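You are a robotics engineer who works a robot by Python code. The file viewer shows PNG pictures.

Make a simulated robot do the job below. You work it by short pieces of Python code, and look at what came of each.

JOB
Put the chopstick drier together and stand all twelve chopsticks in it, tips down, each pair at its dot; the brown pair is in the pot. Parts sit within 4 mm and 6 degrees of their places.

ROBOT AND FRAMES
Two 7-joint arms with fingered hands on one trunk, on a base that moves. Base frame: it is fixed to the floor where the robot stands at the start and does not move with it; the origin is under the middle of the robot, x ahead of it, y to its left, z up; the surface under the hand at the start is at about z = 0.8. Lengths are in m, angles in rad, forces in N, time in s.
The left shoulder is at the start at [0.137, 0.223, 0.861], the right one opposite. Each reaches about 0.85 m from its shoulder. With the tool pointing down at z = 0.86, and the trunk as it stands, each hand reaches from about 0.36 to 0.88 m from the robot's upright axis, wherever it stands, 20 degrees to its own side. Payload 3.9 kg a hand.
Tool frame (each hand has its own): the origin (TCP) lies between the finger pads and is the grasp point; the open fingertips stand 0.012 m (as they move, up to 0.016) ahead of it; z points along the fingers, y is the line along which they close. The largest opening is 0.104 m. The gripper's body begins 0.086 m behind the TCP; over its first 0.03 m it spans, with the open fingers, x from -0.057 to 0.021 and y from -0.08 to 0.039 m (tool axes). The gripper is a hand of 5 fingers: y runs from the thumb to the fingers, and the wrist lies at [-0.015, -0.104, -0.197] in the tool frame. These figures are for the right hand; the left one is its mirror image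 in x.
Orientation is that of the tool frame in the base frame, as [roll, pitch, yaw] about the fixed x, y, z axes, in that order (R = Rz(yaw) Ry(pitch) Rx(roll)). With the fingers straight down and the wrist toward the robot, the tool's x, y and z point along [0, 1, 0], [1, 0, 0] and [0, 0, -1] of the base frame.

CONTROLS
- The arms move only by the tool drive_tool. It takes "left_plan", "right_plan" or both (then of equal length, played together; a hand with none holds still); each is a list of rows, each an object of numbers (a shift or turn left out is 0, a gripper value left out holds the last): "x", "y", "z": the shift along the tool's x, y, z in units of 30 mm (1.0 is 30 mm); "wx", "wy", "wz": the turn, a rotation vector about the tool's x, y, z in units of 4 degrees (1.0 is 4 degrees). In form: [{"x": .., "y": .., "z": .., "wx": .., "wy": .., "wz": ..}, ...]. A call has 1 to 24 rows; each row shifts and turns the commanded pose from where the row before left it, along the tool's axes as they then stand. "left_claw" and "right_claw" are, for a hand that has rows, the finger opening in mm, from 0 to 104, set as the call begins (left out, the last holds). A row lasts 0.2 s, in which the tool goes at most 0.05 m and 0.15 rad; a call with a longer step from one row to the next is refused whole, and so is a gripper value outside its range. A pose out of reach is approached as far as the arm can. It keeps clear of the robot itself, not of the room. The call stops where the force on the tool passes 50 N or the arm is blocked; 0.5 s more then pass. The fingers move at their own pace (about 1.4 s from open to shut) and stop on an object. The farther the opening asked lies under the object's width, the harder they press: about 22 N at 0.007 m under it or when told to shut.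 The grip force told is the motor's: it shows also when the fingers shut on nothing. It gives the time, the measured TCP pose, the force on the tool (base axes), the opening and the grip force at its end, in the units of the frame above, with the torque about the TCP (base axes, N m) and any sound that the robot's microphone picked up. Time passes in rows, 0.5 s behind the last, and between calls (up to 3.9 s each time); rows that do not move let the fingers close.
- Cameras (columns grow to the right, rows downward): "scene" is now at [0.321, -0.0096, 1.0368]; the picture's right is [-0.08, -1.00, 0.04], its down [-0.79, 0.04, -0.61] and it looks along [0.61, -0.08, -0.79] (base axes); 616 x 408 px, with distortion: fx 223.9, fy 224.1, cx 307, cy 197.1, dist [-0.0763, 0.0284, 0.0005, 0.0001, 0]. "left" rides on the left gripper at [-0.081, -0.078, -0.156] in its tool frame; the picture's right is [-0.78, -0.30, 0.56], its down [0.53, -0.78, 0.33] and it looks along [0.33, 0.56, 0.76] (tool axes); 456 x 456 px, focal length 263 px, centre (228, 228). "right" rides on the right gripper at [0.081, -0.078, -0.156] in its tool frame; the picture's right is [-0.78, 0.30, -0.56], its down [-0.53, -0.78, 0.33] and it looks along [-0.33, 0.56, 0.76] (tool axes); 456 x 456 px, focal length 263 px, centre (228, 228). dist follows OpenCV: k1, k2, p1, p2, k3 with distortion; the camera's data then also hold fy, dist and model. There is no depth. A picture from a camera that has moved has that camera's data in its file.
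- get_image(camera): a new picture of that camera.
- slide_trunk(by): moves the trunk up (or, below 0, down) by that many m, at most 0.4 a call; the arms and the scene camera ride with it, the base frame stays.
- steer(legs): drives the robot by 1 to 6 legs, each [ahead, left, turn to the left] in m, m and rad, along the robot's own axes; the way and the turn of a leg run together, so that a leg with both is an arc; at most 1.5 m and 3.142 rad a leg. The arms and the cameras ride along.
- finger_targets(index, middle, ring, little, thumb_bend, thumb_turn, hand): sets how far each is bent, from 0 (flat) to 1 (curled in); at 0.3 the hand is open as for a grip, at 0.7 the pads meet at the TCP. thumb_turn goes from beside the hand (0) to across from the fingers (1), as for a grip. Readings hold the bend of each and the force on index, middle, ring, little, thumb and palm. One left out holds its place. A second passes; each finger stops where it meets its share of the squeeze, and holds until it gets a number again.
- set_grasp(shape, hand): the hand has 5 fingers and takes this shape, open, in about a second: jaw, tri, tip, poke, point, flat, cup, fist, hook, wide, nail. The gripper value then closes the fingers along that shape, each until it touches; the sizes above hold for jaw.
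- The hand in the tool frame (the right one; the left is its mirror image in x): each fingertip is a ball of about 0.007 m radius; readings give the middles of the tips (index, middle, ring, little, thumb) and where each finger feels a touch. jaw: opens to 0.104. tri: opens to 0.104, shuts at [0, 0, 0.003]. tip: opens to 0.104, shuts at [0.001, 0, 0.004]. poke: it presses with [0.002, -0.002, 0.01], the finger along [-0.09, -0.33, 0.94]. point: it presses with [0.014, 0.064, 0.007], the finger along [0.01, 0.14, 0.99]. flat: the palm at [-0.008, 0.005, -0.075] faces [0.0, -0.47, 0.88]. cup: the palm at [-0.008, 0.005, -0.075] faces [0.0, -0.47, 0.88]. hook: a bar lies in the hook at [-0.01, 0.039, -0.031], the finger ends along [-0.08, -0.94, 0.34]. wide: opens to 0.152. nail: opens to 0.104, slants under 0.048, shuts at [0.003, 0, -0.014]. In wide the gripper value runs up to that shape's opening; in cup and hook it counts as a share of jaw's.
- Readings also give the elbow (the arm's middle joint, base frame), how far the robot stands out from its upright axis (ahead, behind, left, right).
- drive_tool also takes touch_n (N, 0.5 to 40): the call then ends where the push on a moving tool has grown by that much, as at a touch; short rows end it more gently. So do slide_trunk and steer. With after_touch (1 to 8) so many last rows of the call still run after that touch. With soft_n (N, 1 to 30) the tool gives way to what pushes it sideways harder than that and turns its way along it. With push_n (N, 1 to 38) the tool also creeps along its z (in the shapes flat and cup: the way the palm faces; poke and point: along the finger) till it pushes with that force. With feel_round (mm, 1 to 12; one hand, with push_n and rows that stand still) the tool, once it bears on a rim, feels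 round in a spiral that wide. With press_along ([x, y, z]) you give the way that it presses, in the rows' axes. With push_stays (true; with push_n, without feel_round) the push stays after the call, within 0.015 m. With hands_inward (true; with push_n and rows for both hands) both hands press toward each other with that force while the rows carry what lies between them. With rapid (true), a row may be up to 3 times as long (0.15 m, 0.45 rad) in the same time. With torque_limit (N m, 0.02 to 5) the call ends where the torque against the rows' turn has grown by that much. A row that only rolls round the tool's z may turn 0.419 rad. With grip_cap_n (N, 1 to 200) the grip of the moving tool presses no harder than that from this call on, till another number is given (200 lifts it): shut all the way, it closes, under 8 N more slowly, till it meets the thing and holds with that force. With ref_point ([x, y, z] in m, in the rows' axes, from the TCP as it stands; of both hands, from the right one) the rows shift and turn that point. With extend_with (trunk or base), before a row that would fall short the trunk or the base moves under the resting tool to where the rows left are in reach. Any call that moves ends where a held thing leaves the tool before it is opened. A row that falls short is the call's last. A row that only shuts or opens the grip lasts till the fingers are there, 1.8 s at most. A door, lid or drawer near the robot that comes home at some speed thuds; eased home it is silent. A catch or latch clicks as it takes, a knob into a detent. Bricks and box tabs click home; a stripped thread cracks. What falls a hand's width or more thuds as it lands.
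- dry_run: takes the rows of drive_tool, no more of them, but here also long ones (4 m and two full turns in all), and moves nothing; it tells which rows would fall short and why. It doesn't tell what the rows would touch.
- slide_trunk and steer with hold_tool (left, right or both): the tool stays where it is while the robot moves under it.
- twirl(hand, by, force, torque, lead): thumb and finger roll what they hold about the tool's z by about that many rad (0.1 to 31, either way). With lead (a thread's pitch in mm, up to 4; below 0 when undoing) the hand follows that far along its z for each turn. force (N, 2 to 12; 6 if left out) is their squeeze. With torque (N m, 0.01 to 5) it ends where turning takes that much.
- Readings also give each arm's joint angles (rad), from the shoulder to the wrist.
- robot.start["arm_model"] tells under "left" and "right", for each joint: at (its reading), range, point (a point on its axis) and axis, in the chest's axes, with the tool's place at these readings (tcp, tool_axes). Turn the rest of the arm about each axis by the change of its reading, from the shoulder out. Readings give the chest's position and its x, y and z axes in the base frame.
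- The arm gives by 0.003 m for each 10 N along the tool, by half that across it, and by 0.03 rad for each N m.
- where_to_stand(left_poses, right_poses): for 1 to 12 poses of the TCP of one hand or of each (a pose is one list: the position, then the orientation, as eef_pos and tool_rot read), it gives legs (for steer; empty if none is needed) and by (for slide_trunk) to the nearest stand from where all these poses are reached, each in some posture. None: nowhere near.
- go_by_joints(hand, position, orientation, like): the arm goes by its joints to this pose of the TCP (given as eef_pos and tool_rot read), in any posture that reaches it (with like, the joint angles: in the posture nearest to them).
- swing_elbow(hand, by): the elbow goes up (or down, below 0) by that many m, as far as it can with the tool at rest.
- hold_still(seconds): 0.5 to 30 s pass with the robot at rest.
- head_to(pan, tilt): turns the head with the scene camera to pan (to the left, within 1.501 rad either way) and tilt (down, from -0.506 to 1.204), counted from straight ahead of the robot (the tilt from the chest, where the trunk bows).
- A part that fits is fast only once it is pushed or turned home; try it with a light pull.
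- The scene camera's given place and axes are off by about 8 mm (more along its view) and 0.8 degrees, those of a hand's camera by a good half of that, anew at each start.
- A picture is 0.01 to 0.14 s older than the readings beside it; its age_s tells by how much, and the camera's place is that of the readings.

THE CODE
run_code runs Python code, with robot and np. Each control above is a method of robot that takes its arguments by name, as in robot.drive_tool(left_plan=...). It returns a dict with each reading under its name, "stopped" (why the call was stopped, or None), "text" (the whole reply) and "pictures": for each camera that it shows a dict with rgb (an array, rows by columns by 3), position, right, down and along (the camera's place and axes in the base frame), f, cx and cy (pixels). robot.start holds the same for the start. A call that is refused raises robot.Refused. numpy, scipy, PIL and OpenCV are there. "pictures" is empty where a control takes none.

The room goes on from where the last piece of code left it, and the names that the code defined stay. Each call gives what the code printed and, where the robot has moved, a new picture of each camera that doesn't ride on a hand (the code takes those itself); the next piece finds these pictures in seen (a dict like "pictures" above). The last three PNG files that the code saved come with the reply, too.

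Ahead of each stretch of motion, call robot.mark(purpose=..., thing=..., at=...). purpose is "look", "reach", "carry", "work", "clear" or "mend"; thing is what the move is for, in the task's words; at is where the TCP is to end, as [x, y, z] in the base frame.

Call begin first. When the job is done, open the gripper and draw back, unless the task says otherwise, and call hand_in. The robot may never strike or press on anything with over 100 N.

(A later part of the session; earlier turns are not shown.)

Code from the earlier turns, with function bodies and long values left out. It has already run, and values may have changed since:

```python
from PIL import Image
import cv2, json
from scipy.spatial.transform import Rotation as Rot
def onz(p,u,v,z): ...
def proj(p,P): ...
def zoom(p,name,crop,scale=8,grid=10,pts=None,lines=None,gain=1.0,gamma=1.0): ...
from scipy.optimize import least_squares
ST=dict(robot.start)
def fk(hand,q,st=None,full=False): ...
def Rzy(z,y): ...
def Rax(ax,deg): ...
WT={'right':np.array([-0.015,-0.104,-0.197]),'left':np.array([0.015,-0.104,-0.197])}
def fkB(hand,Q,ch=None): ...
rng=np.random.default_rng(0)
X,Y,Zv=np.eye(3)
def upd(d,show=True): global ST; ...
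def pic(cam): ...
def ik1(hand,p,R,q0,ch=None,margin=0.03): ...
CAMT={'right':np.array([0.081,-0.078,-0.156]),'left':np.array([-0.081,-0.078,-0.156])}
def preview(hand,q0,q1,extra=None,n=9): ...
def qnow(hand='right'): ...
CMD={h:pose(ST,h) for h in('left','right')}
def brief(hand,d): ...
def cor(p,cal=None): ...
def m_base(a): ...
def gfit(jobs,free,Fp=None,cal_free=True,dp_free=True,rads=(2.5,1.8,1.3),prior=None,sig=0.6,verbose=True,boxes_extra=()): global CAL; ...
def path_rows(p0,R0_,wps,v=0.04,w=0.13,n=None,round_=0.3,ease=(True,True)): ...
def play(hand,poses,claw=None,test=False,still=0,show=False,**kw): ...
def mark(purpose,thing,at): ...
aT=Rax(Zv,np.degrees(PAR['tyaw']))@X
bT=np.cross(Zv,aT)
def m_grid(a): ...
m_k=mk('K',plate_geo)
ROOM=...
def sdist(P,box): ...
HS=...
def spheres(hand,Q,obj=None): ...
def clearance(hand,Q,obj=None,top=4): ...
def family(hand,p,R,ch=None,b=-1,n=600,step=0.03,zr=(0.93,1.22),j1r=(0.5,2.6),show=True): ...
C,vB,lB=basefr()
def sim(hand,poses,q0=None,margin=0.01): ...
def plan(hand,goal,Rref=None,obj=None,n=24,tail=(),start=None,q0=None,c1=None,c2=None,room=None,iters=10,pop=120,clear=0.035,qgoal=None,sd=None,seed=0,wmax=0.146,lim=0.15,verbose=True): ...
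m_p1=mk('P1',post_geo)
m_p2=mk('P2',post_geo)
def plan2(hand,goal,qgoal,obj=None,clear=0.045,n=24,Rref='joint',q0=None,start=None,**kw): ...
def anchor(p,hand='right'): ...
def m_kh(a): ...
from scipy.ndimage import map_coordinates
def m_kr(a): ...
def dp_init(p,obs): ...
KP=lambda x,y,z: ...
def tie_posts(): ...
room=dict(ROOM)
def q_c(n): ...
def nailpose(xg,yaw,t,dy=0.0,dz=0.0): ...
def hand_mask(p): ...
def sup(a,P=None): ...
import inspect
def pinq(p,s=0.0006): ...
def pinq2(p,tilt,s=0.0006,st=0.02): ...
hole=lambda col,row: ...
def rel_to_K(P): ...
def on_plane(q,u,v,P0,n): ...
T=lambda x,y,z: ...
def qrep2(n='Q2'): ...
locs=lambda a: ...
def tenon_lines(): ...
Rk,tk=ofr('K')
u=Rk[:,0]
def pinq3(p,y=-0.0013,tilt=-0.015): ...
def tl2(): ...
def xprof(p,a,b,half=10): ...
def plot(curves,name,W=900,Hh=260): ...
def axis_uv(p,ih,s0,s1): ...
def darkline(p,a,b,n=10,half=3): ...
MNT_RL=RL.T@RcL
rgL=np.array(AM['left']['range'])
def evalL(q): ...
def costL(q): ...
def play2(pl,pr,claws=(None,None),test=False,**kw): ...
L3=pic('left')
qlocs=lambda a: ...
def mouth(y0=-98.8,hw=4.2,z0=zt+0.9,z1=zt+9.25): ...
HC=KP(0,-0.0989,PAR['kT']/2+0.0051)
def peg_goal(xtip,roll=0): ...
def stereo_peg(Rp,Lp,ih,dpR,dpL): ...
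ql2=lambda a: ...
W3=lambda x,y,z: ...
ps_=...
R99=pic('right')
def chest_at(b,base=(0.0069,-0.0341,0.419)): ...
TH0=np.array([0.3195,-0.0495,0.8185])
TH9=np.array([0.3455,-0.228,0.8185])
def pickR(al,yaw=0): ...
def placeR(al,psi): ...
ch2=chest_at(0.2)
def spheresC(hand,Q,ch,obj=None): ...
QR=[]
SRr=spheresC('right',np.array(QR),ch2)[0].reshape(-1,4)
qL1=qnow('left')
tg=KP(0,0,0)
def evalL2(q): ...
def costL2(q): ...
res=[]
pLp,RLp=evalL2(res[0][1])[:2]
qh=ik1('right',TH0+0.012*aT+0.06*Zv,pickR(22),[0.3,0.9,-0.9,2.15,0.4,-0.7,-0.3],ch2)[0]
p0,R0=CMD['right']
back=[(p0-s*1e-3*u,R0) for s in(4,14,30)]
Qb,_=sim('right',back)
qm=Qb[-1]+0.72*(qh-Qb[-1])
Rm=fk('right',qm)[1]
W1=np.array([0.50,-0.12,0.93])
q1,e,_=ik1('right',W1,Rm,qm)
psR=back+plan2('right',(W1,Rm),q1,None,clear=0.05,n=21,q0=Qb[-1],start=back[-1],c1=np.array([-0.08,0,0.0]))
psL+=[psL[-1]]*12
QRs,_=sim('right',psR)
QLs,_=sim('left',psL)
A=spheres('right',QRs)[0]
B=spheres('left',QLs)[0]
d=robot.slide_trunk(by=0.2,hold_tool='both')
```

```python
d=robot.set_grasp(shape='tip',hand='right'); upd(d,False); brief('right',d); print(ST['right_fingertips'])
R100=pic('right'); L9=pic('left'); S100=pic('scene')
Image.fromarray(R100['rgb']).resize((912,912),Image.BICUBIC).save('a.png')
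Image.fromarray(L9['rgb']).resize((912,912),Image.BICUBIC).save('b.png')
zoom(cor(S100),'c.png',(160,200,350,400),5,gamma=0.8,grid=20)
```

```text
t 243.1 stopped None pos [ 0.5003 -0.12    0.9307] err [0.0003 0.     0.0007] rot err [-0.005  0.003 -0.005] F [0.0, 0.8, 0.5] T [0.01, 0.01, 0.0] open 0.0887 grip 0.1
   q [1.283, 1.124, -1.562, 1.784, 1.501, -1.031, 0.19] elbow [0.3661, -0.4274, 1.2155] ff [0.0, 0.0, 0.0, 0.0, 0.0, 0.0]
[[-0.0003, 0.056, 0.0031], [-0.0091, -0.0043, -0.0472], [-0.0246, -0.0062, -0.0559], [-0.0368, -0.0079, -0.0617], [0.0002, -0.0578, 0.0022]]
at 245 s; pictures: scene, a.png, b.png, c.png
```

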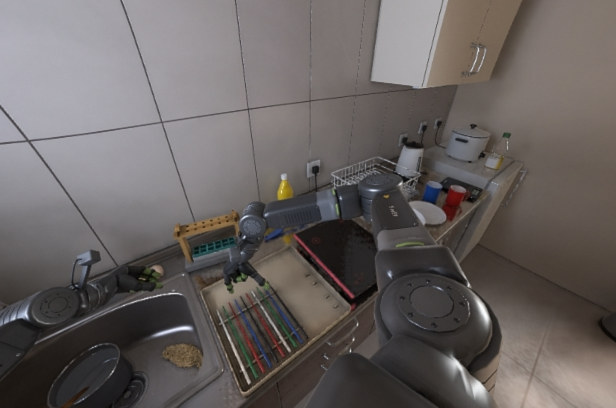

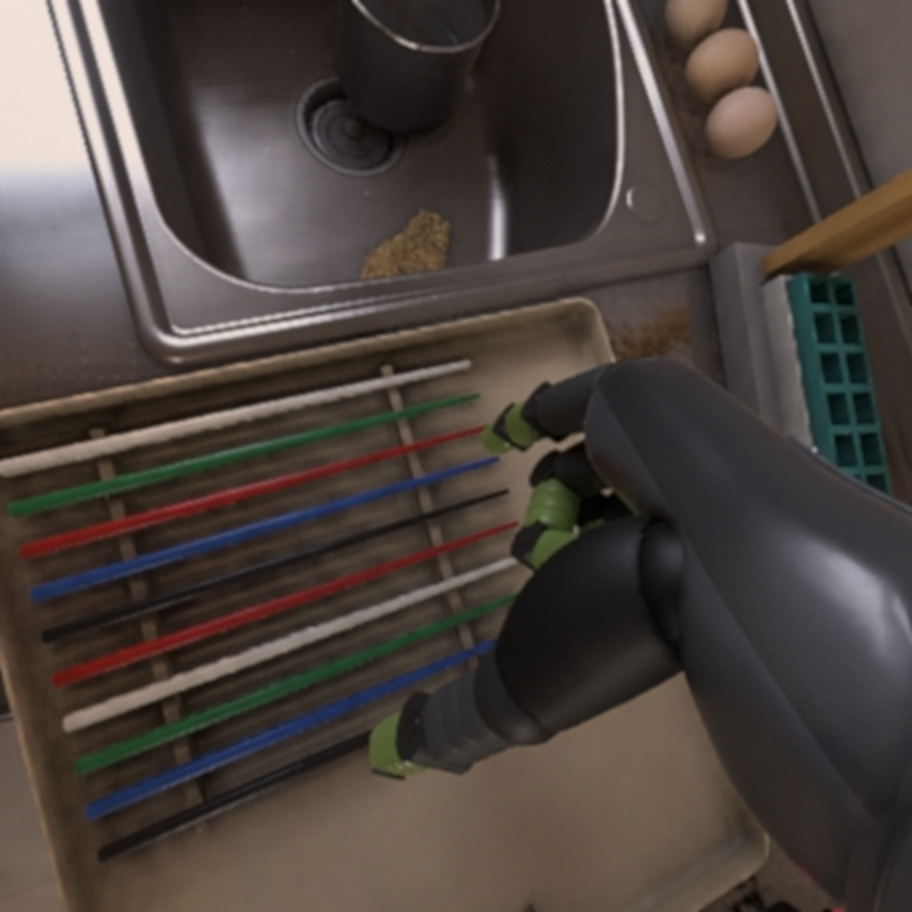

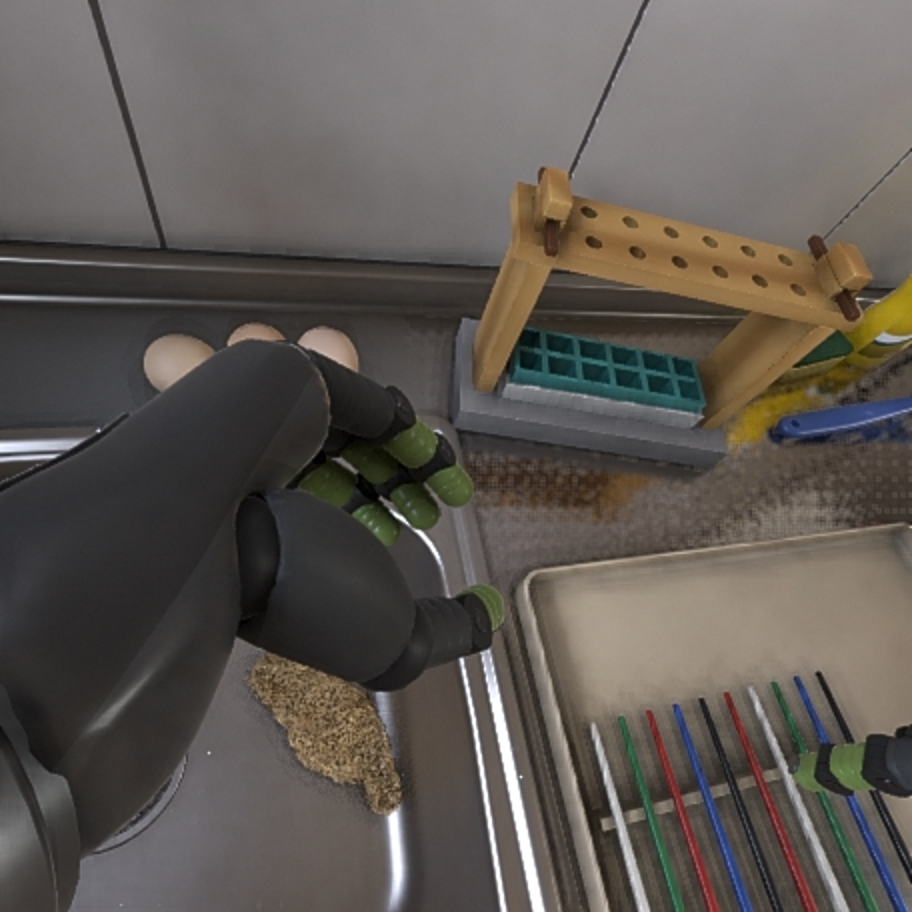

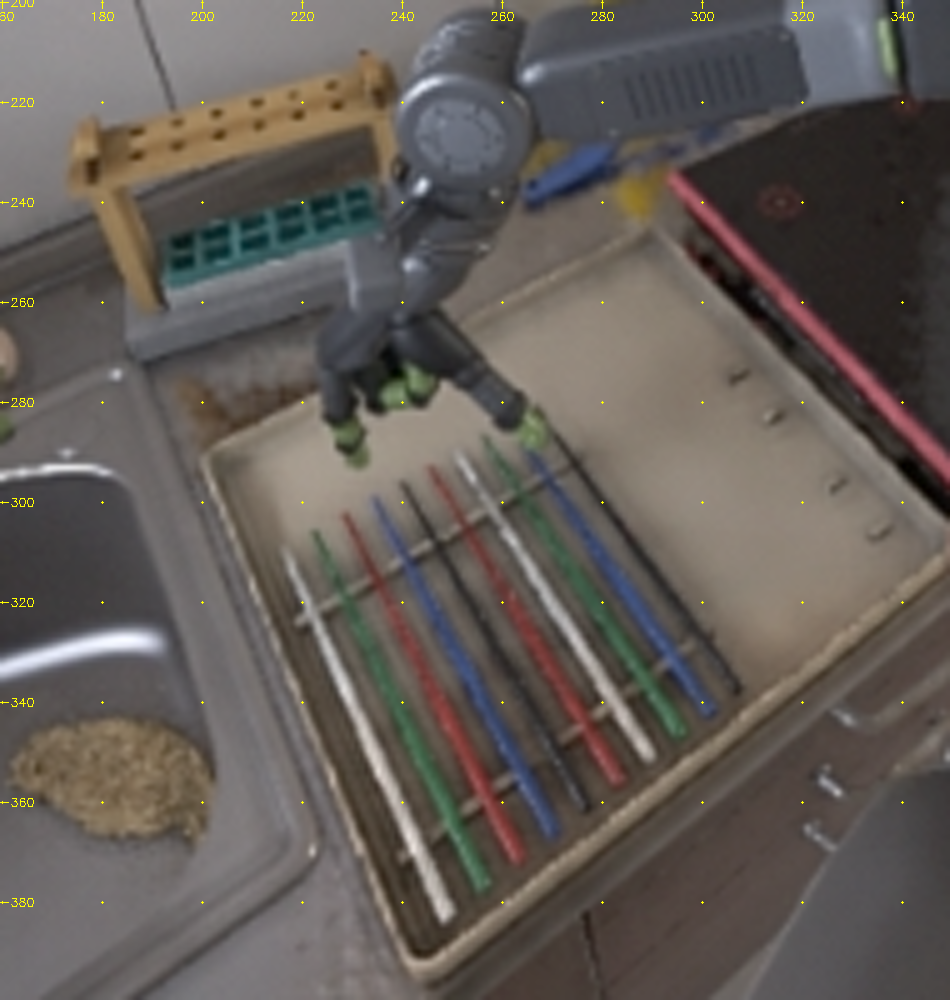

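```python
COL={'white':(215,208,200),'green':(30,100,55),'red':(140,25,28),'blue':(35,55,130),'black':(22,22,24),'brown':(115,60,28)}
def inmask(p,uv):
    m=np.zeros(len(uv),bool)
    for poly in p.get('masks',[]):
        pl=np.array(poly,np.float32); m|=np.array([cv2.pointPolygonTest(pl,(float(a),float(b)),False)>=0 for a,b in uv])
    H,W=p['rgb'].shape[:2]; return m|(uv[:,0]<2)|(uv[:,1]<2)|(uv[:,0]>W-3)|(uv[:,1]>H-3)
srad=lambda s:0.0036-0.0021*np.clip(s,0,1)
def sscore(p,A,B,col,ss,ts):
    q=cor(p); P=A+ss[:,None]*(B-A); uv=proj(q,P); tn=proj(q,P+0.002*(B-A))-uv; tn/=np.linalg.norm(tn,axis=1)[:,None]; nn=np.stack([-tn[:,1],tn[:,0]],1)
    dep=(P-q['position'])@np.array(q['along']); hw=np.maximum(srad(ss)*p['f']/dep*1.1,0.6); im=p['rgb'].astype(np.float32)
    def samp(offs):
        o=0
        for k in offs:
            xy=uv[:,None]+(ts[None,:]+k[:,None])[...,None]*nn[:,None]
            o=o+np.stack([map_coordinates(im[...,c],[xy[...,1],xy[...,0]],order=1,mode='nearest') for c in range(3)],-1)/len(offs)
        return o
    inn=samp([hw*f for f in(-0.75,-0.38,0,0.38,0.75)]); c=np.array(COL[col],float); sc=[]
    for sg in(-1,1):
        fl=samp([sg*(hw+0.8),sg*(hw+1.6)]); uc=c-fl; uc/=np.linalg.norm(uc,axis=-1,keepdims=True)+10; sc.append(((inn-fl)*uc).sum(-1))
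    S=0.35*(sc[0]+sc[1])+0.3*np.minimum(*sc); S=np.where(np.minimum(*sc)>0,S,np.minimum(S,0.3*S))
    return S,uv,nn,~inmask(p,uv)
def sline(p,A,B,col,s0=0.05,s1=0.95,r0=6,r1=6,n=40):
    ss=np.linspace(s0,s1,n); R_=max(r0,r1)+1; ts=np.arange(-R_,R_+.01,0.25); S,uv,nn,ok=sscore(p,A,B,col,ss,ts)
    if ok.sum()<5: return None
    f=np.linalg.norm(uv-uv[0],axis=1); f/=f[-1]; S=np.sign(S)*np.sqrt(np.abs(S)+4)-2*np.sign(S); best=None
    def tot(a,b):
        t=a[:,None,None]*(1-f)+b[None,:,None]*f; ix=np.clip((t-ts[0])/0.25,0,len(ts)-1.001); i=ix.astype(int); w_=ix-i; r=np.arange(n)
        return ((S[r,i]*(1-w_)+S[r,i+1]*w_)*ok).sum(-1)/ok.sum()
    a=np.arange(-r0,r0+.01,0.5);b=np.arange(-r1,r1+.01,0.5); V=tot(a,b); i,j=np.unravel_index(V.argmax(),V.shape)
    a=a[i]+np.arange(-1,1.01,0.05);b=b[j]+np.arange(-1,1.01,0.05); V=tot(a,b); Wt=np.exp((V-V.max())/0.04); a=(Wt.sum(1)@a)/Wt.sum(); b=(Wt.sum(0)@b)/Wt.sum()
    pts=uv+(a*(1-f)+b*f)[:,None]*nn; k=np.where(ok)[0]
    return dict(p=p,uv=pts[[k[0],k[-1]]],s=ss[[k[0],k[-1]]],score=float(V.max()),off=(round(a,1),round(b,1)))
def send(p,A,B,col,end,rng_=0.05):
    ss=(1 if end else 0)+np.linspace(-rng_,rng_,81); S,uv,nn,ok=sscore(p,A,B,col,ss,np.array([0.])); S=S[:,0]
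    if not end: S=S[::-1]; ss=ss[::-1]; uv=uv[::-1]; ok=ok[::-1]
    if not ok[25:55].all(): return None
    lv=np.median(S[:20]); 
    if lv<4: return None
    i=np.argmax(np.cumsum(np.clip(S,0,lv)-lv/2))
    return None if i>=78 else dict(p=p,uv=(uv[i]+uv[i+1])/2,end=end,ds=float(ss[i]-end),lv=float(lv))
def sfit(A,B,lines,ends,prior=None):
    def res(x):
        a,b=x[:3],x[3:]; r=[]
        for m in lines:
            q=cor(m['p'])
            for s,uv in zip(m['s'],m['uv']):
                e=proj(q,[a+s*(b-a),a+(s+0.01)*(b-a)]); t=e[1]-e[0]; t/=np.linalg.norm(t); r.append(np.cross(t,uv-e[0])/m.get('sig',0.3))
        for m in ends:
            q=cor(m['p']); P=b if m['end'] else a; e=proj(q,[P,P+0.01*(b-a)]); t=e[1]-e[0]; t/=np.linalg.norm(t); r.append(t@(m['uv']-e[0])/m.get('sig',0.7))
        return np.concatenate([r,(x-np.r_[A,B])/0.05,prior(a,b) if prior else []])
    s=least_squares(res,np.r_[A,B],x_scale=0.001,loss='soft_l1',f_scale=2); sfit.r=s.fun; sfit.sd=np.sqrt(np.diag(np.linalg.pinv(s.jac.T@s.jac))); return s.x[:3],s.x[3:]
NAMES=['white','green','red','blue','black','red','white','green','blue','black']
TP0=np.array([0.5565,-0.0145,0.817]);TP9=np.array([0.582,-0.193,0.817])
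STK=[[TH0+(TH9-TH0)*i/9,TP0+(TP9-TP0)*i/9] for i in range(10)]
R100['masks']=[[(238,215),(300,178),(456,170),(456,456),(400,456),(340,345),(235,390),(182,392),(183,355),(245,322),(255,275),(262,228),(245,228)]]
L9['masks']=[L3['masks'][0],[(393,372),(456,360),(456,402),(393,398)]]
S100['masks']=[[(222,260),(250,255),(272,282),(268,292),(228,295)]]
dp_init(L9,[(hole(0,1),(294.3,106)),(hole(0,-1),(296.6,121)),(hole(5,1),(392.7,130.7)),(hole(5,-1),(398.5,144.7)),(hole(2,1),(335.5,115.5))])
gfit([(L9,[m_k,m_kh,m_base,m_grid,m_p1,m_p2])],[],cal_free=False,dp_free=True,rads=(2.5,1.5,1.2))
for nm,p in zip('abc',(R100,L9,S100)):
    ls=[tuple(s) for s in STK]; uv=proj(cor(p),np.array(ls).reshape(-1,3)); H,W=p['rgb'].shape[:2]
    cr=(int(max(0,uv[:,0].min()-15)),int(max(0,uv[:,1].min()-15)),int(min(W,uv[:,0].max()+15)),int(min(H,uv[:,1].max()+15)))
    zoom(cor(p),nm+'.png',cr,int(1000//max(cr[2]-cr[0],cr[3]-cr[1])),gamma=0.7,grid=20,lines=ls)
```

```text
[ 0.6034  0.2077  2.0557 -0.7003 -1.4184  0.2997]

edges n/median|r| [(564, 0.23)]
dp [[-0.1, 0.3, 2.2, 2.4, -3.8, -0.8]]
at 245 s; pictures: a.png, b.png, c.png
```

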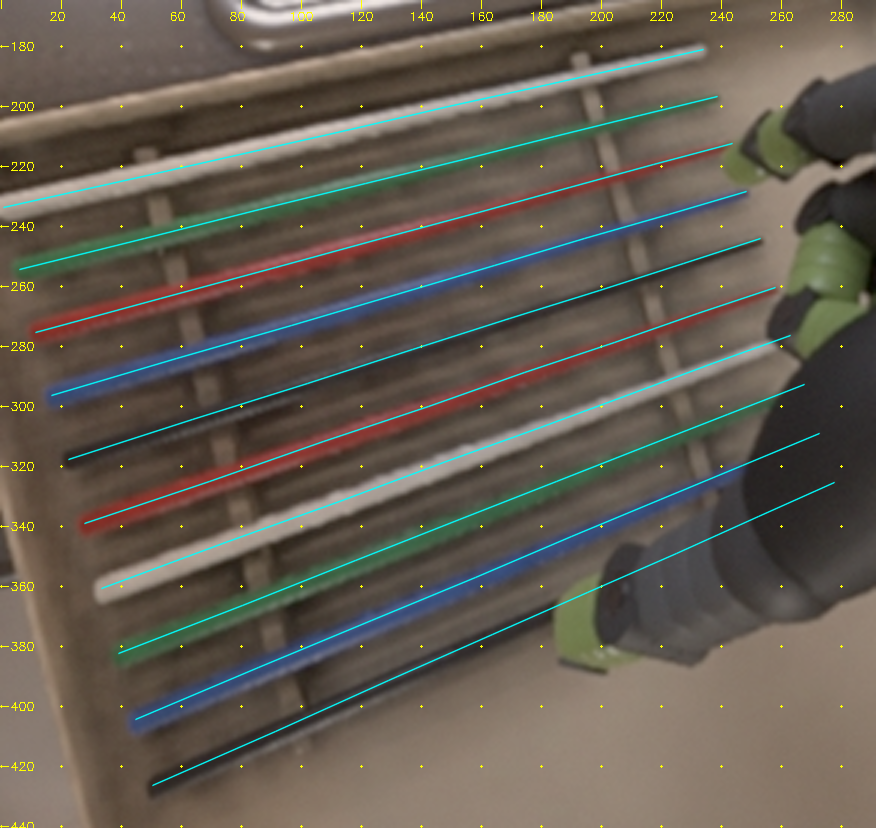

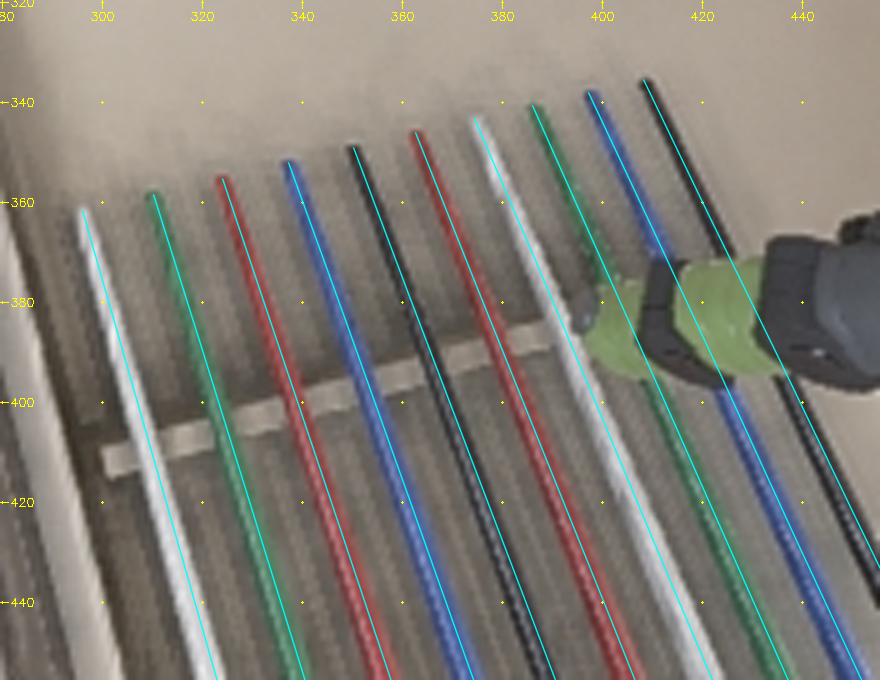

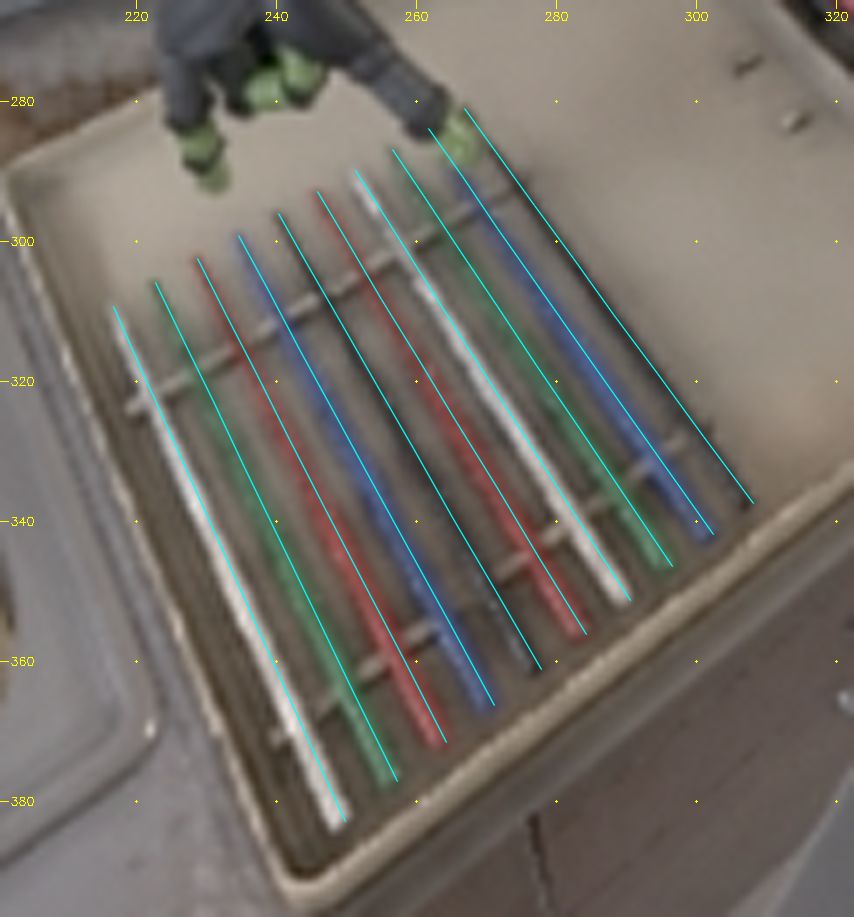

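```python
import warnings; warnings.filterwarnings('ignore')
gfit([(S100,[m_k,m_base,m_grid,m_p2])],[],cal_free=False,dp_free=True,rads=(2,1.2))
gfit([(R100,[m_base,m_grid])],[],cal_free=False,dp_free=True,rads=(2.5,1.5))
AT=lambda P:np.array([P@aT,P@bT,P[2]]).round(4)
for i,(A,B) in enumerate(STK):
    col=NAMES[i]; ls=[m for m in(sline(p,A,B,col,r0=3,r1=3) for p in(R100,L9,S100)) if m]
    for m in ls:
        if m['p'] is S100: m['sig']=0.8
    A1,B1=sfit(A,B,ls,[],prior=lambda a,b:[(a[2]-0.8187)/0.0007,(b[2]-0.8167)/0.0007])
    es=[m for m in(send(p,A1,B1,col,e) for p in(R100,L9) for e in(0,1)) if m]
    A1,B1=sfit(A1,B1,ls,es,prior=lambda a,b:[(a[2]-0.8187)/0.0007,(b[2]-0.8167)/0.0007,(np.linalg.norm(b-a)-0.241)/0.003]); STK[i]=[A1,B1]
    print(col,AT(A1),AT(B1),'L %.4f'%np.linalg.norm(B1-A1),[(m['off'],round(m['score'],1)) for m in ls],[(m['end'],round(m['ds'],3)) for m in es])
zoom(cor(R100),'a.png',(0,180,130,456),4,gamma=0.6,grid=10)
zoom(cor(S100),'b.png',(225,345,285,400),16,gamma=0.8,grid=5)
```

```text
edges n/median|r| [(191, 0.26)]
dp [[-0.2, -0.2, -0.0, 0.1, 0.3, -0.9]]

edges n/median|r| [(110, 0.17)]
dp [[0.1, -0.1, 0.2, 0.6, -0.6, -0.5]]
white [ 0.3079 -0.0942  0.8182] [ 0.549  -0.0937  0.8165] L 0.2411 [((np.float64(-0.2), np.float64(0.0)), 9.3), ((np.float64(-2.9), np.float64(-0.2)), 11.4), ((np.float64(-0.6), np.float64(-0.2)), 9.9)] [(1, 0.046), (1, 0.04)]
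green [ 0.3089 -0.1144  0.8186] [ 0.55   -0.1135  0.8166] L 0.2410 [((np.float64(-0.2), np.float64(-0.2)), 3.1), ((np.float64(-0.5), np.float64(-0.5)), 3.2), ((np.float64(-0.7), np.float64(-0.2)), 2.6)] [(1, 0.032), (1, 0.029)]
red [ 0.3085 -0.1346  0.8186] [ 0.5493 -0.1342  0.8161] L 0.2408 [((np.float64(-0.1), np.float64(0.5)), 4.0), ((np.float64(0.5), np.float64(-0.4)), 4.3), ((np.float64(-0.8), np.float64(-0.0)), 3.2)] [(0, -0.009)]
blue [ 0.2794 -0.1549  0.8185] [ 0.5203 -0.1543  0.8163] L 0.2410 [((np.float64(0.1), np.float64(0.3)), 4.1), ((np.float64(-0.6), np.float64(-0.3)), 4.6), ((np.float64(-0.7), np.float64(-0.1)), 3.3)] []
black [ 0.2501 -0.1781  0.8183] [ 0.491  -0.1754  0.8156] L 0.2410 [((np.float64(2.9), np.float64(0.9)), 2.5), ((np.float64(-3.5), np.float64(-0.3)), 4.6), ((np.float64(0.5), np.float64(-0.4)), 3.8)] [(1, 0.039)]
red [ 0.3077 -0.1953  0.8185] [ 0.5484 -0.1949  0.8159] L 0.2407 [((np.float64(0.6), np.float64(0.9)), 3.9), ((np.float64(0.2), np.float64(-0.2)), 3.9), ((np.float64(-0.5), np.float64(-0.1)), 2.9)] [(0, 0.025)]
white [ 0.2615 -0.2155  0.8184] [ 0.5025 -0.2153  0.8161] L 0.2410 [((np.float64(0.7), np.float64(0.9)), 8.4), ((np.float64(-1.3), np.float64(0.1)), 9.6), ((np.float64(-0.5), np.float64(-0.3)), 8.4)] []
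green [ 0.2912 -0.236   0.8189] [ 0.532  -0.2352  0.8162] L 0.2408 [((np.float64(1.1), np.float64(0.9)), 2.7), ((np.float64(2.1), np.float64(-0.3)), 3.1), ((np.float64(-0.6), np.float64(-0.1)), 2.3)] []
blue [ 0.2485 -0.2565  0.8183] [ 0.4895 -0.2558  0.8159] L 0.2410 [((np.float64(1.4), np.float64(1.0)), 3.7), ((np.float64(-3.3), np.float64(0.0)), 4.6), ((np.float64(-0.5), np.float64(-0.1)), 3.0)] []
black [ 0.1782 -0.2728  0.8188] [ 0.4189 -0.2761  0.8154] L 0.2407 [((np.float64(-1.0), np.float64(2.7)), 3.6), ((np.float64(-3.0), np.float64(0.0)), 7.6), ((np.float64(-0.5), np.float64(-0.2)), 4.9)] []
at 245 s; pictures: a.png, b.png
```

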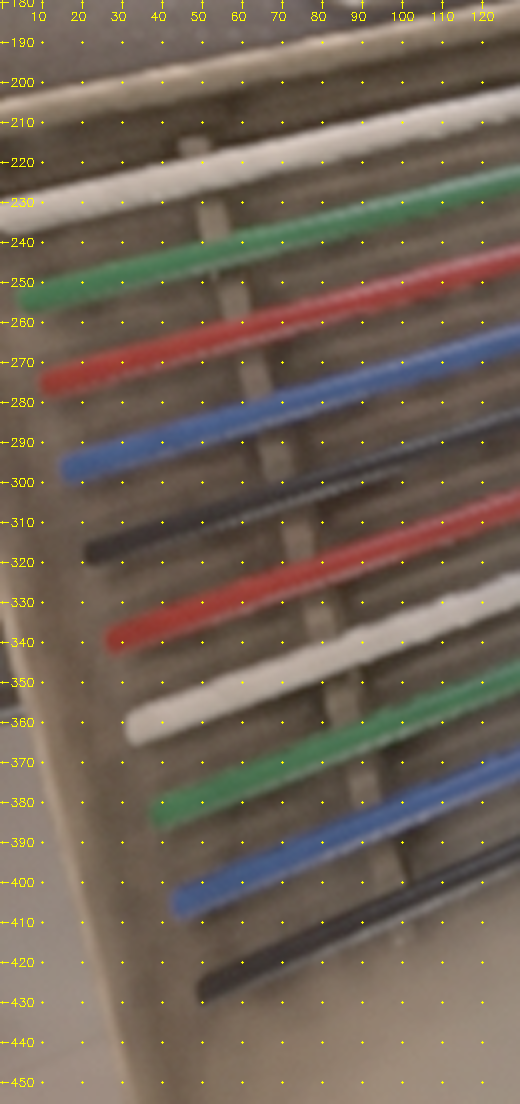

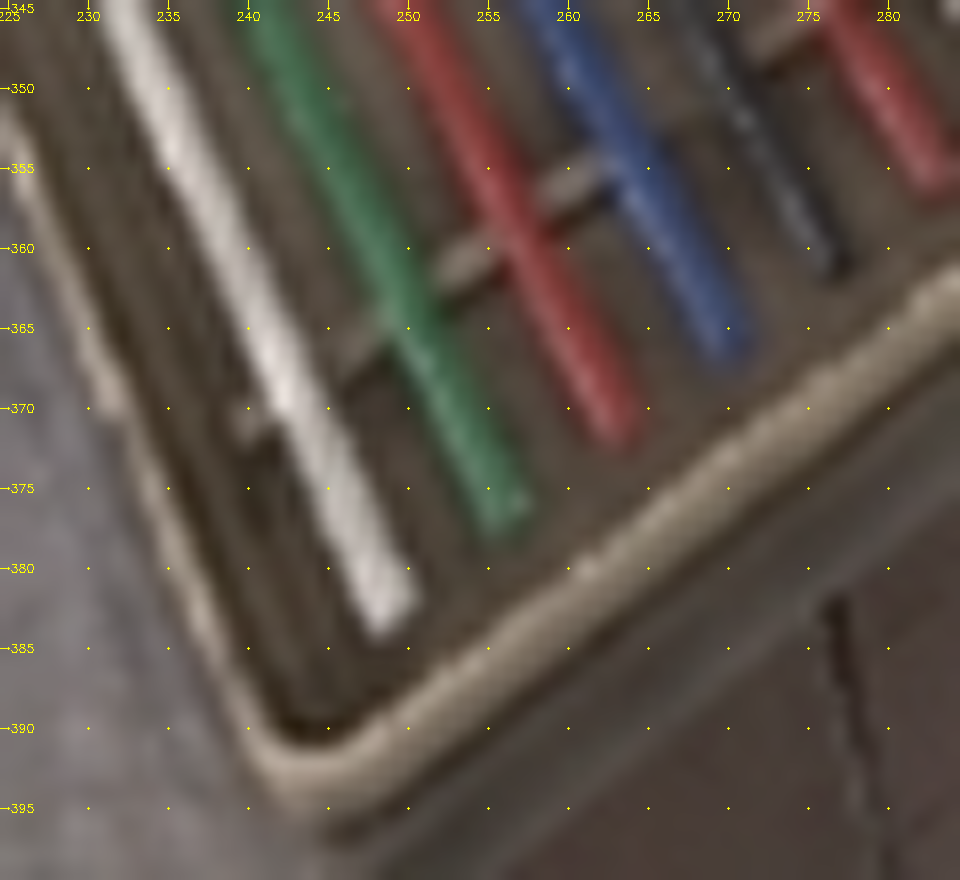

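```python
def sfit(A,B,lines,ends,prior=None,sal=0.005):
    e0=(B-A)/np.linalg.norm(B-A)
    def res(x):
        a,b=x[:3],x[3:]; r=[]
        for m in lines:
            q=cor(m['p']); ss=np.linspace(-0.3,1.3,81); e=proj(q,a+ss[:,None]*(b-a))
            for uv in m['uv']:
                i=min(np.linalg.norm(e-uv,axis=1).argmin(),79); t=e[i+1]-e[i]; t/=np.linalg.norm(t); r.append(np.cross(t,uv-e[i])/m.get('sig',0.3))
        for m in ends:
            q=cor(m['p']); P=b if m['end'] else a; e=proj(q,[P,P+0.01*(b-a)]); t=e[1]-e[0]; t/=np.linalg.norm(t); r.append(t@(m['uv']-e[0])/m.get('sig',0.7))
        return np.concatenate([r,(x-np.r_[A,B])/0.05,[((a+b-A-B)/2)@e0/sal],prior(a,b) if prior else []])
    s=least_squares(res,np.r_[A,B],x_scale=0.001,loss='soft_l1',f_scale=2); sfit.r=s.fun; sfit.sd=np.sqrt(np.diag(np.linalg.pinv(s.jac.T@s.jac))); return s.x[:3],s.x[3:]
TA=lambda a,b,z:a*aT+b*bT+z*Zv
STK=[[TA(0.3085,-0.0942-0.02025*i,0.8185),TA(0.549,-0.0937-0.02025*i,0.8163)] for i in range(10)]
def tray_prior(a,b): return [(a[2]-0.8187)/0.0007,(b[2]-0.8167)/0.0007,(np.linalg.norm(b-a)-0.241)/0.002]
for i,(A,B) in enumerate(STK):
    col=NAMES[i]; ls=[m for m in(sline(p,A,B,col,s0=s0,r0=1.5,r1=1.5) for p,s0 in((R100,0.05),(L9,0.6),(S100,0.05))) if m]
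    for m in ls:
        if m['p'] is S100: m['sig']=0.8
    A1,B1=sfit(A,B,ls,[],prior=tray_prior)
    es=[m for m in(send(p,A1,B1,col,e,0.03) for p in(R100,L9,S100) for e in(0,1)) if m]
    for m in es:
        if m['p'] is S100: m['sig']=1.5
    A1,B1=sfit(A1,B1,ls,es,prior=tray_prior); STK[i]=[A1,B1]
    print(col,AT(A1),AT(B1),'L %.4f'%np.linalg.norm(B1-A1),[(m['p']['cam'][0],m['end'],round(m['ds']*240,1)) for m in es])
for uv in[(5,207.5),(5,202.5),(100,192)]: print('left rim R',AT(onz(cor(R100),*uv,0.824)))
for uv in[(10,360),(6.5,362),(33,450)]: print('near rim R',AT(onz(cor(R100),*uv,0.824)))
for uv in[(237.3,380),(235.6,380.5),(255,384.3),(275,368.3)]: print('rim S',AT(onz(cor(S100),*uv,0.824)))
for uv in[(48,214),(52,231),(100,415),(193,183)]: print('rest R',AT(onz(cor(R100),*uv,0.815)))
```

```text
white [ 0.3085 -0.0942  0.8182] [ 0.5493 -0.0937  0.8165] L 0.2408 [('r', 1, 1.1), ('l', 1, -0.2), ('s', 0, 1.3), ('s', 1, -1.6)]
green [ 0.309  -0.1144  0.8186] [ 0.5498 -0.1135  0.8166] L 0.2408 [('r', 1, 1.1), ('l', 1, 0.2), ('s', 0, 1.6), ('s', 1, 1.1)]
red [ 0.3082 -0.1346  0.8186] [ 0.5493 -0.1342  0.816 ] L 0.2411 [('r', 0, 0.4), ('l', 1, 0.4), ('s', 0, 2.0), ('s', 1, 1.8)]
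blue [ 0.3079 -0.1548  0.8184] [ 0.5493 -0.1541  0.8162] L 0.2414 [('r', 0, 0.0), ('l', 1, 0.4), ('s', 0, 2.0), ('s', 1, 2.3)]
black [ 0.308  -0.1769  0.818 ] [ 0.5496 -0.1746  0.8158] L 0.2417 [('r', 0, 0.5), ('r', 1, 2.2), ('l', 1, 0.5), ('s', 0, 1.4), ('s', 1, 2.2)]
red [ 0.3079 -0.1953  0.8185] [ 0.549  -0.1949  0.8159] L 0.2411 [('r', 0, 0.2), ('l', 1, 0.2), ('s', 0, 1.6)]
white [ 0.3077 -0.2154  0.8183] [ 0.5485 -0.2151  0.816 ] L 0.2408 [('r', 0, 0.0), ('l', 1, -0.4), ('s', 0, 1.8)]
green [ 0.3091 -0.2359  0.8187] [ 0.5491 -0.2351  0.8162] L 0.2400 [('r', 0, 1.3), ('l', 1, -0.2), ('s', 0, 0.0)]
blue [ 0.3075 -0.2562  0.8183] [ 0.5488 -0.2552  0.8158] L 0.2414 [('r', 0, -0.2), ('l', 1, 0.2), ('s', 0, 1.4)]
black [ 0.3079 -0.2746  0.8182] [ 0.5485 -0.2754  0.8159] L 0.2406 [('r', 0, 0.4), ('l', 1, -0.4), ('s', 0, 0.5)]
left rim R [ 0.3198 -0.0728  0.824 ]
left rim R [ 0.3208 -0.0681  0.824 ]
left rim R [ 0.4014 -0.0763  0.824 ]
near rim R [ 0.2956 -0.2064  0.824 ]
near rim R [ 0.2928 -0.207   0.824 ]
near rim R [ 0.2958 -0.2852  0.824 ]
rim S [ 0.3307 -0.0724  0.824 ]
rim S [ 0.3322 -0.0686  0.824 ]
rim S [ 0.2969 -0.1037  0.824 ]
rim S [ 0.2971 -0.1601  0.824 ]
rest R [ 0.3495 -0.0849  0.815 ]
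rest R [ 0.349  -0.1024  0.815 ]
rest R [ 0.3482 -0.2852  0.815 ]
rest R [ 0.4997 -0.0851  0.815 ]
at 245 s; pictures: none, as the robot has not moved
```

```python
STK=[[TA(0.3082,-0.0942-0.02022*i,0.8185),TA(0.5492,-0.0937-0.02022*i,0.8163)] for i in range(10)]
def pickR2(al,side,rho=0):
    z=np.sin(np.radians(al))*aT-np.cos(np.radians(al))*Zv; return Rax(aT,rho*side)@Rzy(z,side*bT)
def placeB(beta,psi,side):   # beta: tool tilt from straight down toward the wall; side -1: fingers on the right (index up)
    a=Rax(Zv,psi)@vB; z=np.sin(np.radians(beta))*a-np.cos(np.radians(beta))*Zv; return Rzy(z,side*np.cross(Zv,a))
kw=dict(step=0.09,zr=(0.95,1.35),j1r=(-1,2.9),n=300)
for i in(9,0):
    for nm,R in(('fingers right al0',pickR2(0,-1)),('fingers right al-15',pickR2(-15,-1)),('fingers right al15',pickR2(15,-1)),('fingers left rho20',pickR2(22,1,20))):
        P=STK[i][0]+0.012*aT; print(i,nm,'wrist',AT(P+R@WT['right']).round(2))
        for b in(-1,1): family('right',P,R,b=b,**kw)
```

```text
9 fingers right al0 wrist [ 0.31 -0.17  1.02]
       [ 1.29  0.87 -2.2   2.11  1.02 -1.64 -2.95] [ 0.4  -0.36  1.19]
       [ 0.68  0.97 -1.46  2.11 -2.38  1.95 -0.07] [ 0.33 -0.42  1.11]
       [ 1.36  0.83 -2.29  2.11 -2.09  1.58  0.22] [ 0.41 -0.35  1.2 ]
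9 fingers right al-15 wrist [ 0.36 -0.17  1.01]
       [ 0.76  0.94 -1.45  1.97  1.01 -1.96  2.86] [ 0.35 -0.4   1.11]
       [ 0.76  0.94 -1.45  1.97 -2.13  1.96 -0.28] [ 0.35 -0.4   1.11]
       [ 1.38  0.83 -2.24  1.97 -1.84  1.56 -0.1 ] [ 0.41 -0.35  1.21]
9 fingers right al15 wrist [ 0.25 -0.17  1.  ]
       [-0.37  0.12 -0.15  2.2  -0.66 -1.85  1.94] [ 0.03 -0.31  0.95]
       [ 0.71  0.96 -1.65  2.2   0.53 -1.95 -2.95] [ 0.34 -0.41  1.11]
       [ 1.38  0.71 -2.48  2.2   0.85 -1.6  -2.52] [ 0.42 -0.32  1.2 ]
       [-0.38  0.05 -0.1   2.2   2.43  1.8  -1.26] [ 0.02 -0.29  0.95]
       [ 0.7   0.96 -1.63  2.2  -2.62  1.96  0.18] [ 0.33 -0.41  1.11]
       [ 1.37  0.73 -2.45  2.2  -2.3   1.62  0.6 ] [ 0.42 -0.32  1.2 ]
9 fingers left rho20 wrist [ 0.26 -0.44  0.96]
       [-0.37  0.08  0.77  1.88  1.38 -1.66 -1.94] [ 0.03 -0.31  0.95]
       [-0.72  0.59  0.37  1.88  1.83 -1.01 -1.96] [ 0.04 -0.47  1.05]
       [-0.89  1.12  0.06  1.88  2.58 -0.53 -2.46] [ 0.14 -0.54  1.16]
       [-0.36  0.07  0.78  1.88 -1.78  1.68  1.19] [ 0.03 -0.31  0.95]
       [-0.72  0.59  0.38  1.88 -1.31  1.01  1.18] [ 0.04 -0.47  1.05]
       [-0.9   1.24 -0.03  1.88 -0.25  0.48  0.44] [ 0.17 -0.54  1.18]
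0 fingers right al0 wrist [0.31 0.01 1.02]
       [ 1.03  0.4  -1.76  1.8   1.13 -1.96 -2.89] [ 0.39 -0.22  1.1 ]
       [ 1.47  0.17 -2.32  1.8   1.53 -1.45 -2.76] [ 0.42 -0.14  1.22]
       [ 1.03  0.4  -1.76  1.8  -2.01  1.96  0.25] [ 0.39 -0.22  1.1 ]
       [ 1.39  0.24 -2.21  1.8  -1.7   1.57  0.37] [ 0.42 -0.16  1.19]
0 fingers right al-15 wrist [0.36 0.01 1.01]
       [ 1.02  0.41 -1.68  1.66 -1.85  1.95 -0.01] [ 0.39 -0.23  1.1 ]
       [ 1.39  0.28 -2.18  1.66 -1.5   1.56  0.04] [ 0.42 -0.17  1.19]
0 fingers right al15 wrist [0.25 0.01 1.  ]
       [ 1.08  0.33 -1.94  1.88  1.02 -1.95 -2.6 ] [ 0.4  -0.2   1.11]
       [ 1.43  0.11 -2.34  1.88  1.34 -1.55 -2.43] [ 0.41 -0.12  1.2 ]
       [ 1.08  0.33 -1.94  1.88 -2.12  1.95  0.54] [ 0.4  -0.2   1.11]
       [ 1.45  0.09 -2.37  1.88 -1.78  1.52  0.72] [ 0.41 -0.11  1.21]
0 fingers left rho20 wrist [ 0.26 -0.26  0.96]
       [-0.41 -0.11  0.29  2.08  1.04 -1.33 -1.76] [-0.01 -0.25  0.96]
       [-0.3   0.89 -0.52  2.08  1.14 -0.32 -1.09] [ 0.17 -0.48  1.05]
       [ 0.71  1.15 -1.79  2.08 -1.13 -0.31  1.52] [ 0.32 -0.46  1.14]
       [-0.43 -0.07  0.26  2.08 -2.09  1.29  1.41] [-0.   -0.26  0.96]
       [-0.28  0.91 -0.55  2.08 -2.02  0.3   2.09] [ 0.18 -0.48  1.06]
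       [ 0.85  1.13 -1.97  2.08  1.97  0.37 -1.54] [ 0.33 -0.45  1.15]
at 245 s; pictures: none, as the robot has not moved
```

```python
for col,row_ in((0,1),(5,-1)):
    for zz in(1.21,1.073):
        P=hole(col,row_).copy(); P[2]=zz
        for nm,R in(('hang b40 psi-10',placeB(40,-10,1)),('hang b50 psi0',placeB(50,0,1)),('rigid psi35',placeB(68,35,-1))):
            print('col',col,'z',zz,nm,'wrist',(P+R@WT['right']).round(2)); family('right',P,R,b=-1,step=0.12,zr=(0.95,1.35),j1r=(-1,2.9),n=250)
```

```text
col 0 z 1.21 hang b40 psi-10 wrist [ 0.69 -0.06  1.37]
       [ 1.46  0.15 -0.    0.6   0.29 -1.19 -1.25] [ 0.43 -0.14  1.25]
col 0 z 1.21 hang b50 psi0 wrist [ 0.68 -0.09  1.35]
       [ 1.32  0.17  0.03  0.82  0.42 -1.19 -1.5 ] [ 0.42 -0.15  1.2 ]
       [ 1.84  0.55 -1.88  0.82  1.89 -0.57 -1.16] [ 0.43 -0.26  1.33]
col 0 z 1.21 rigid psi35 wrist [0.61 0.   1.27]
       [ 1.06  0.12 -0.22  1.12 -0.5  -1.14  2.01] [ 0.39 -0.14  1.12]
       [ 1.62  0.53 -1.63  1.12  0.37 -1.19  2.8 ] [ 0.44 -0.25  1.27]
col 0 z 1.073 hang b40 psi-10 wrist [ 0.69 -0.06  1.23]
       [ 1.18  0.14  0.04  0.71  0.31 -1.03 -1.31] [ 0.41 -0.15  1.16]
       [ 1.65  0.46 -1.96  0.71  1.85 -0.49 -0.9 ] [ 0.44 -0.23  1.28]
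col 0 z 1.073 hang b50 psi0 wrist [ 0.68 -0.09  1.21]
       [ 1.07  0.17  0.05  0.86  0.48 -0.99 -1.59] [ 0.4  -0.16  1.12]
       [ 1.58  0.57 -1.82  0.86  1.74 -0.36 -1.11] [ 0.44 -0.26  1.26]
col 0 z 1.073 rigid psi35 wrist [0.61 0.   1.13]
       [ 0.86  0.02 -0.07  1.02 -0.76 -0.86  2.16] [ 0.35 -0.13  1.06]
       [ 1.31  0.48 -1.5   1.02  0.09 -1.1   2.94] [ 0.43 -0.23  1.19]
col 5 z 1.21 hang b40 psi-10 wrist [ 0.65 -0.2   1.37]
       [ 1.2   0.35  0.13  1.13  0.43 -1.53 -1.33] [ 0.42 -0.22  1.17]
       [ 1.71  0.9  -1.43  1.13  1.49 -0.92 -0.89] [ 0.41 -0.37  1.29]
col 5 z 1.21 hang b50 psi0 wrist [ 0.64 -0.22  1.35]
       [ 1.1   0.4   0.13  1.23  0.62 -1.46 -1.53] [ 0.42 -0.24  1.14]
       [ 1.58  0.98 -1.29  1.23  1.51 -0.81 -1.14] [ 0.4  -0.39  1.27]
col 5 z 1.21 rigid psi35 wrist [ 0.57 -0.14  1.27]
       [ 0.83  0.17  0.14  1.57 -0.36 -1.19  1.6 ] [ 0.36 -0.18  1.06]
       [ 1.23  0.91 -1.04  1.57  0.2  -1.27  2.52] [ 0.4  -0.37  1.2 ]
col 5 z 1.073 hang b40 psi-10 wrist [ 0.65 -0.2   1.23]
       [ 0.9   0.46 -0.03  1.2   0.65 -1.24 -1.26] [ 0.39 -0.27  1.09]
       [ 1.33  0.92 -1.25  1.2   1.32 -0.72 -0.86] [ 0.4  -0.37  1.22]
       [ 1.97  0.8  -2.43  1.2   2.11 -0.27 -1.  ] [ 0.41 -0.35  1.34]
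col 5 z 1.073 hang b50 psi0 wrist [ 0.64 -0.22  1.21]
       [ 0.81  0.39  0.16  1.26  0.69 -1.22 -1.62] [ 0.37 -0.25  1.07]
       [ 1.15  0.96 -1.04  1.26  1.36 -0.63 -1.19] [ 0.39 -0.39  1.19]
       [ 1.9   0.91 -2.31  1.26  2.27 -0.17 -1.47] [ 0.4  -0.38  1.32]
col 5 z 1.073 rigid psi35 wrist [ 0.57 -0.14  1.13]
       [ 0.58  0.19  0.1   1.49 -0.42 -0.92  1.82] [ 0.31 -0.21  1.  ]
       [ 1.03  0.89 -1.17  1.49 -0.02 -1.12  2.81] [ 0.39 -0.37  1.16]
       [ 1.69  0.84 -2.19  1.49  0.23 -1.07 -2.95] [ 0.42 -0.35  1.28]
at 245 s; pictures: none, as the robot has not moved
```

```python
PC=np.array([0.0005,0,0.003]); GD=0.014
def pick_pose(i,al=10,rho=20,db=-0.0013,dz=0.0003):
    A,B=STK[i]; e=(B-A)/np.linalg.norm(B-A); R=pickR2(al,1,rho); return A+GD*e+db*bT+dz*Zv-R@PC,R
for i in(9,5,0):
    print(i); family('right',*pick_pose(i),b=-1,step=0.05,zr=(0.98,1.25),j1r=(-1,2.9),n=400)
pp,Rp=pick_pose(9); hov=(pp+0.03*Zv,Rp)
ps=plan2('right',hov,[-0.3,1.0,-0.3,1.9,2.0,-0.8,-1.7],None,clear=0.03,n=14,room=room,c1=np.array([-0.05,-0.03,0.0]),c2=np.array([0.01,0,0.04]))
print(plan.last[4][::3].round(2))
play('right',ps+[(pp,Rp)],test=True)
```

```text
9
       [-0.44  0.37  0.55  1.82  1.53 -1.54 -1.72] [ 0.06 -0.4   0.98]
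       [-0.58  0.62  0.37  1.82  1.75 -1.23 -1.74] [ 0.07 -0.46  1.03]
       [-0.7   0.93  0.18  1.82  2.06 -0.91 -1.87] [ 0.12 -0.52  1.1 ]
       [-0.7   1.35 -0.2   1.82  2.76 -0.6  -2.37] [ 0.21 -0.54  1.19]
5
       [-0.45  0.39  0.31  1.95  1.46 -1.31 -1.57] [ 0.06 -0.4   0.98]
       [-0.52  0.7   0.11  1.95  1.66 -0.97 -1.57] [ 0.1  -0.47  1.04]
       [-0.49  1.08 -0.22  1.95  2.03 -0.57 -1.73] [ 0.18 -0.52  1.11]
       [-0.15  1.32 -0.74  1.95  2.6  -0.36 -2.16] [ 0.24 -0.52  1.17]
0
       [-0.33  0.6  -0.17  2.02  1.33 -0.88 -1.27] [ 0.12 -0.43  1.  ]
       [-0.15  0.94 -0.56  2.02  1.47 -0.49 -1.17] [ 0.2  -0.47  1.06]
       [ 0.27  1.13 -1.14  2.02  1.61 -0.18 -1.14] [ 0.27 -0.47  1.12]
       [ 1.09  1.11 -2.13  2.02 -1.61 -0.19  2.28] [ 0.35 -0.44  1.18]
cost 1.14 {'err': 0.0, 'margin': 0.421, 'dp': 0.044, 'dw': 0.125, 'dq': 0.277, 'length': 0.327, 'turn': 1.381, 'clear': 0.011} q end [ 0.08  1.6  -1.11  1.91  0.09  0.56  0.42] x [-0.01  0.11 -0.04  0.06  0.24  0.05 -0.25 -0.45  0.2  -0.21]
   tcp [[0.5, -0.11, 0.92], [0.47, -0.04, 0.9], [0.42, -0.07, 0.88], [0.36, -0.21, 0.86]] elbow z [1.21 1.19 1.18 1.18 1.25] [(0.013, 'counter', 'hand0', 13), (0.098, 'rimR', 'hand5', 13), (0.099, 'cooker', 'fore1.00', 12)]
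[[ 1.27  1.11 -1.58  1.84  1.39 -0.98  0.25]
 [ 1.16  1.09 -1.6   2.03  0.87 -0.76  0.51]
 [ 0.95  1.2  -1.57  2.09  0.54 -0.37  0.61]
 [ 0.31  1.36 -1.12  2.03  0.23  0.16  0.62]
 [ 0.09  1.57 -1.1   1.93  0.14  0.52  0.42]]
15 rows: every row is in reach
at 247 s; pictures: scene
```

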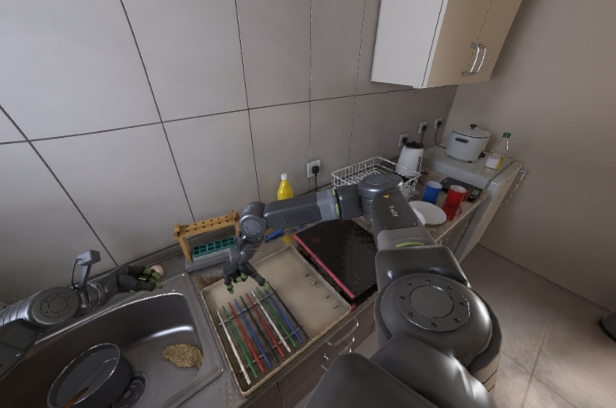

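```python
hv=pp+0.075*Zv+0.01*aT
qg,e,pts=ik1('right',hv,Rp,[-0.55,0.65,0.35,1.9,1.75,-1.2,-1.74]); print(qg.round(2),e,pts[3].round(2))
preview('right',qnow(),qg)
print(clearance('right',np.linspace(qnow(),qg,12)))
```

```text
[-0.64  0.72  0.5   1.99  1.82 -1.24 -1.55] 3.7762792672324364e-16 [ 0.09 -0.49  1.06]
tcp [ 0.5  -0.12  0.93] z [-0.33 -0.17 -0.93] elb [ 0.37 -0.43  1.22] wr [ 0.52 -0.18  1.15] cam [ 0.44 -0.1   1.12]
tcp [ 0.46 -0.09  0.92] z [-0.32 -0.14 -0.94] elb [ 0.36 -0.42  1.18] wr [ 0.5  -0.16  1.13] cam [ 0.41 -0.1   1.11]
tcp [ 0.43 -0.06  0.92] z [-0.32 -0.07 -0.95] elb [ 0.35 -0.42  1.14] wr [ 0.49 -0.15  1.12] cam [ 0.39 -0.11  1.1 ]
tcp [ 0.41 -0.05  0.92] z [-0.3   0.03 -0.95] elb [ 0.32 -0.42  1.1 ] wr [ 0.48 -0.16  1.1 ] cam [ 0.38 -0.13  1.09]
tcp [ 0.4  -0.05  0.92] z [-0.27  0.15 -0.95] elb [ 0.29 -0.43  1.07] wr [ 0.47 -0.19  1.08] cam [ 0.36 -0.16  1.07]
tcp [ 0.39 -0.07  0.91] z [-0.22  0.27 -0.94] elb [ 0.25 -0.44  1.05] wr [ 0.45 -0.22  1.07] cam [ 0.35 -0.2   1.05]
tcp [ 0.38 -0.11  0.91] z [-0.13  0.35 -0.93] elb [ 0.19 -0.46  1.04] wr [ 0.43 -0.27  1.05] cam [ 0.33 -0.25  1.03]
tcp [ 0.38 -0.16  0.9 ] z [-0.01  0.39 -0.92] elb [ 0.14 -0.47  1.04] wr [ 0.41 -0.33  1.04] cam [ 0.31 -0.3   1.01]
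tcp [ 0.37 -0.23  0.9 ] z [ 0.12  0.36 -0.93] elb [ 0.09 -0.49  1.06] wr [ 0.37 -0.39  1.05] cam [ 0.28 -0.36  1.  ]
[(0.056, 'counter', 'hand0', 11), (0.123, 'cooker', 'hand5', 11), (0.129, 'rimR', 'hand5', 11), (0.163, 'counter2', 'hand3', 0)]
at 247 s; pictures: none, as the robot has not moved
```

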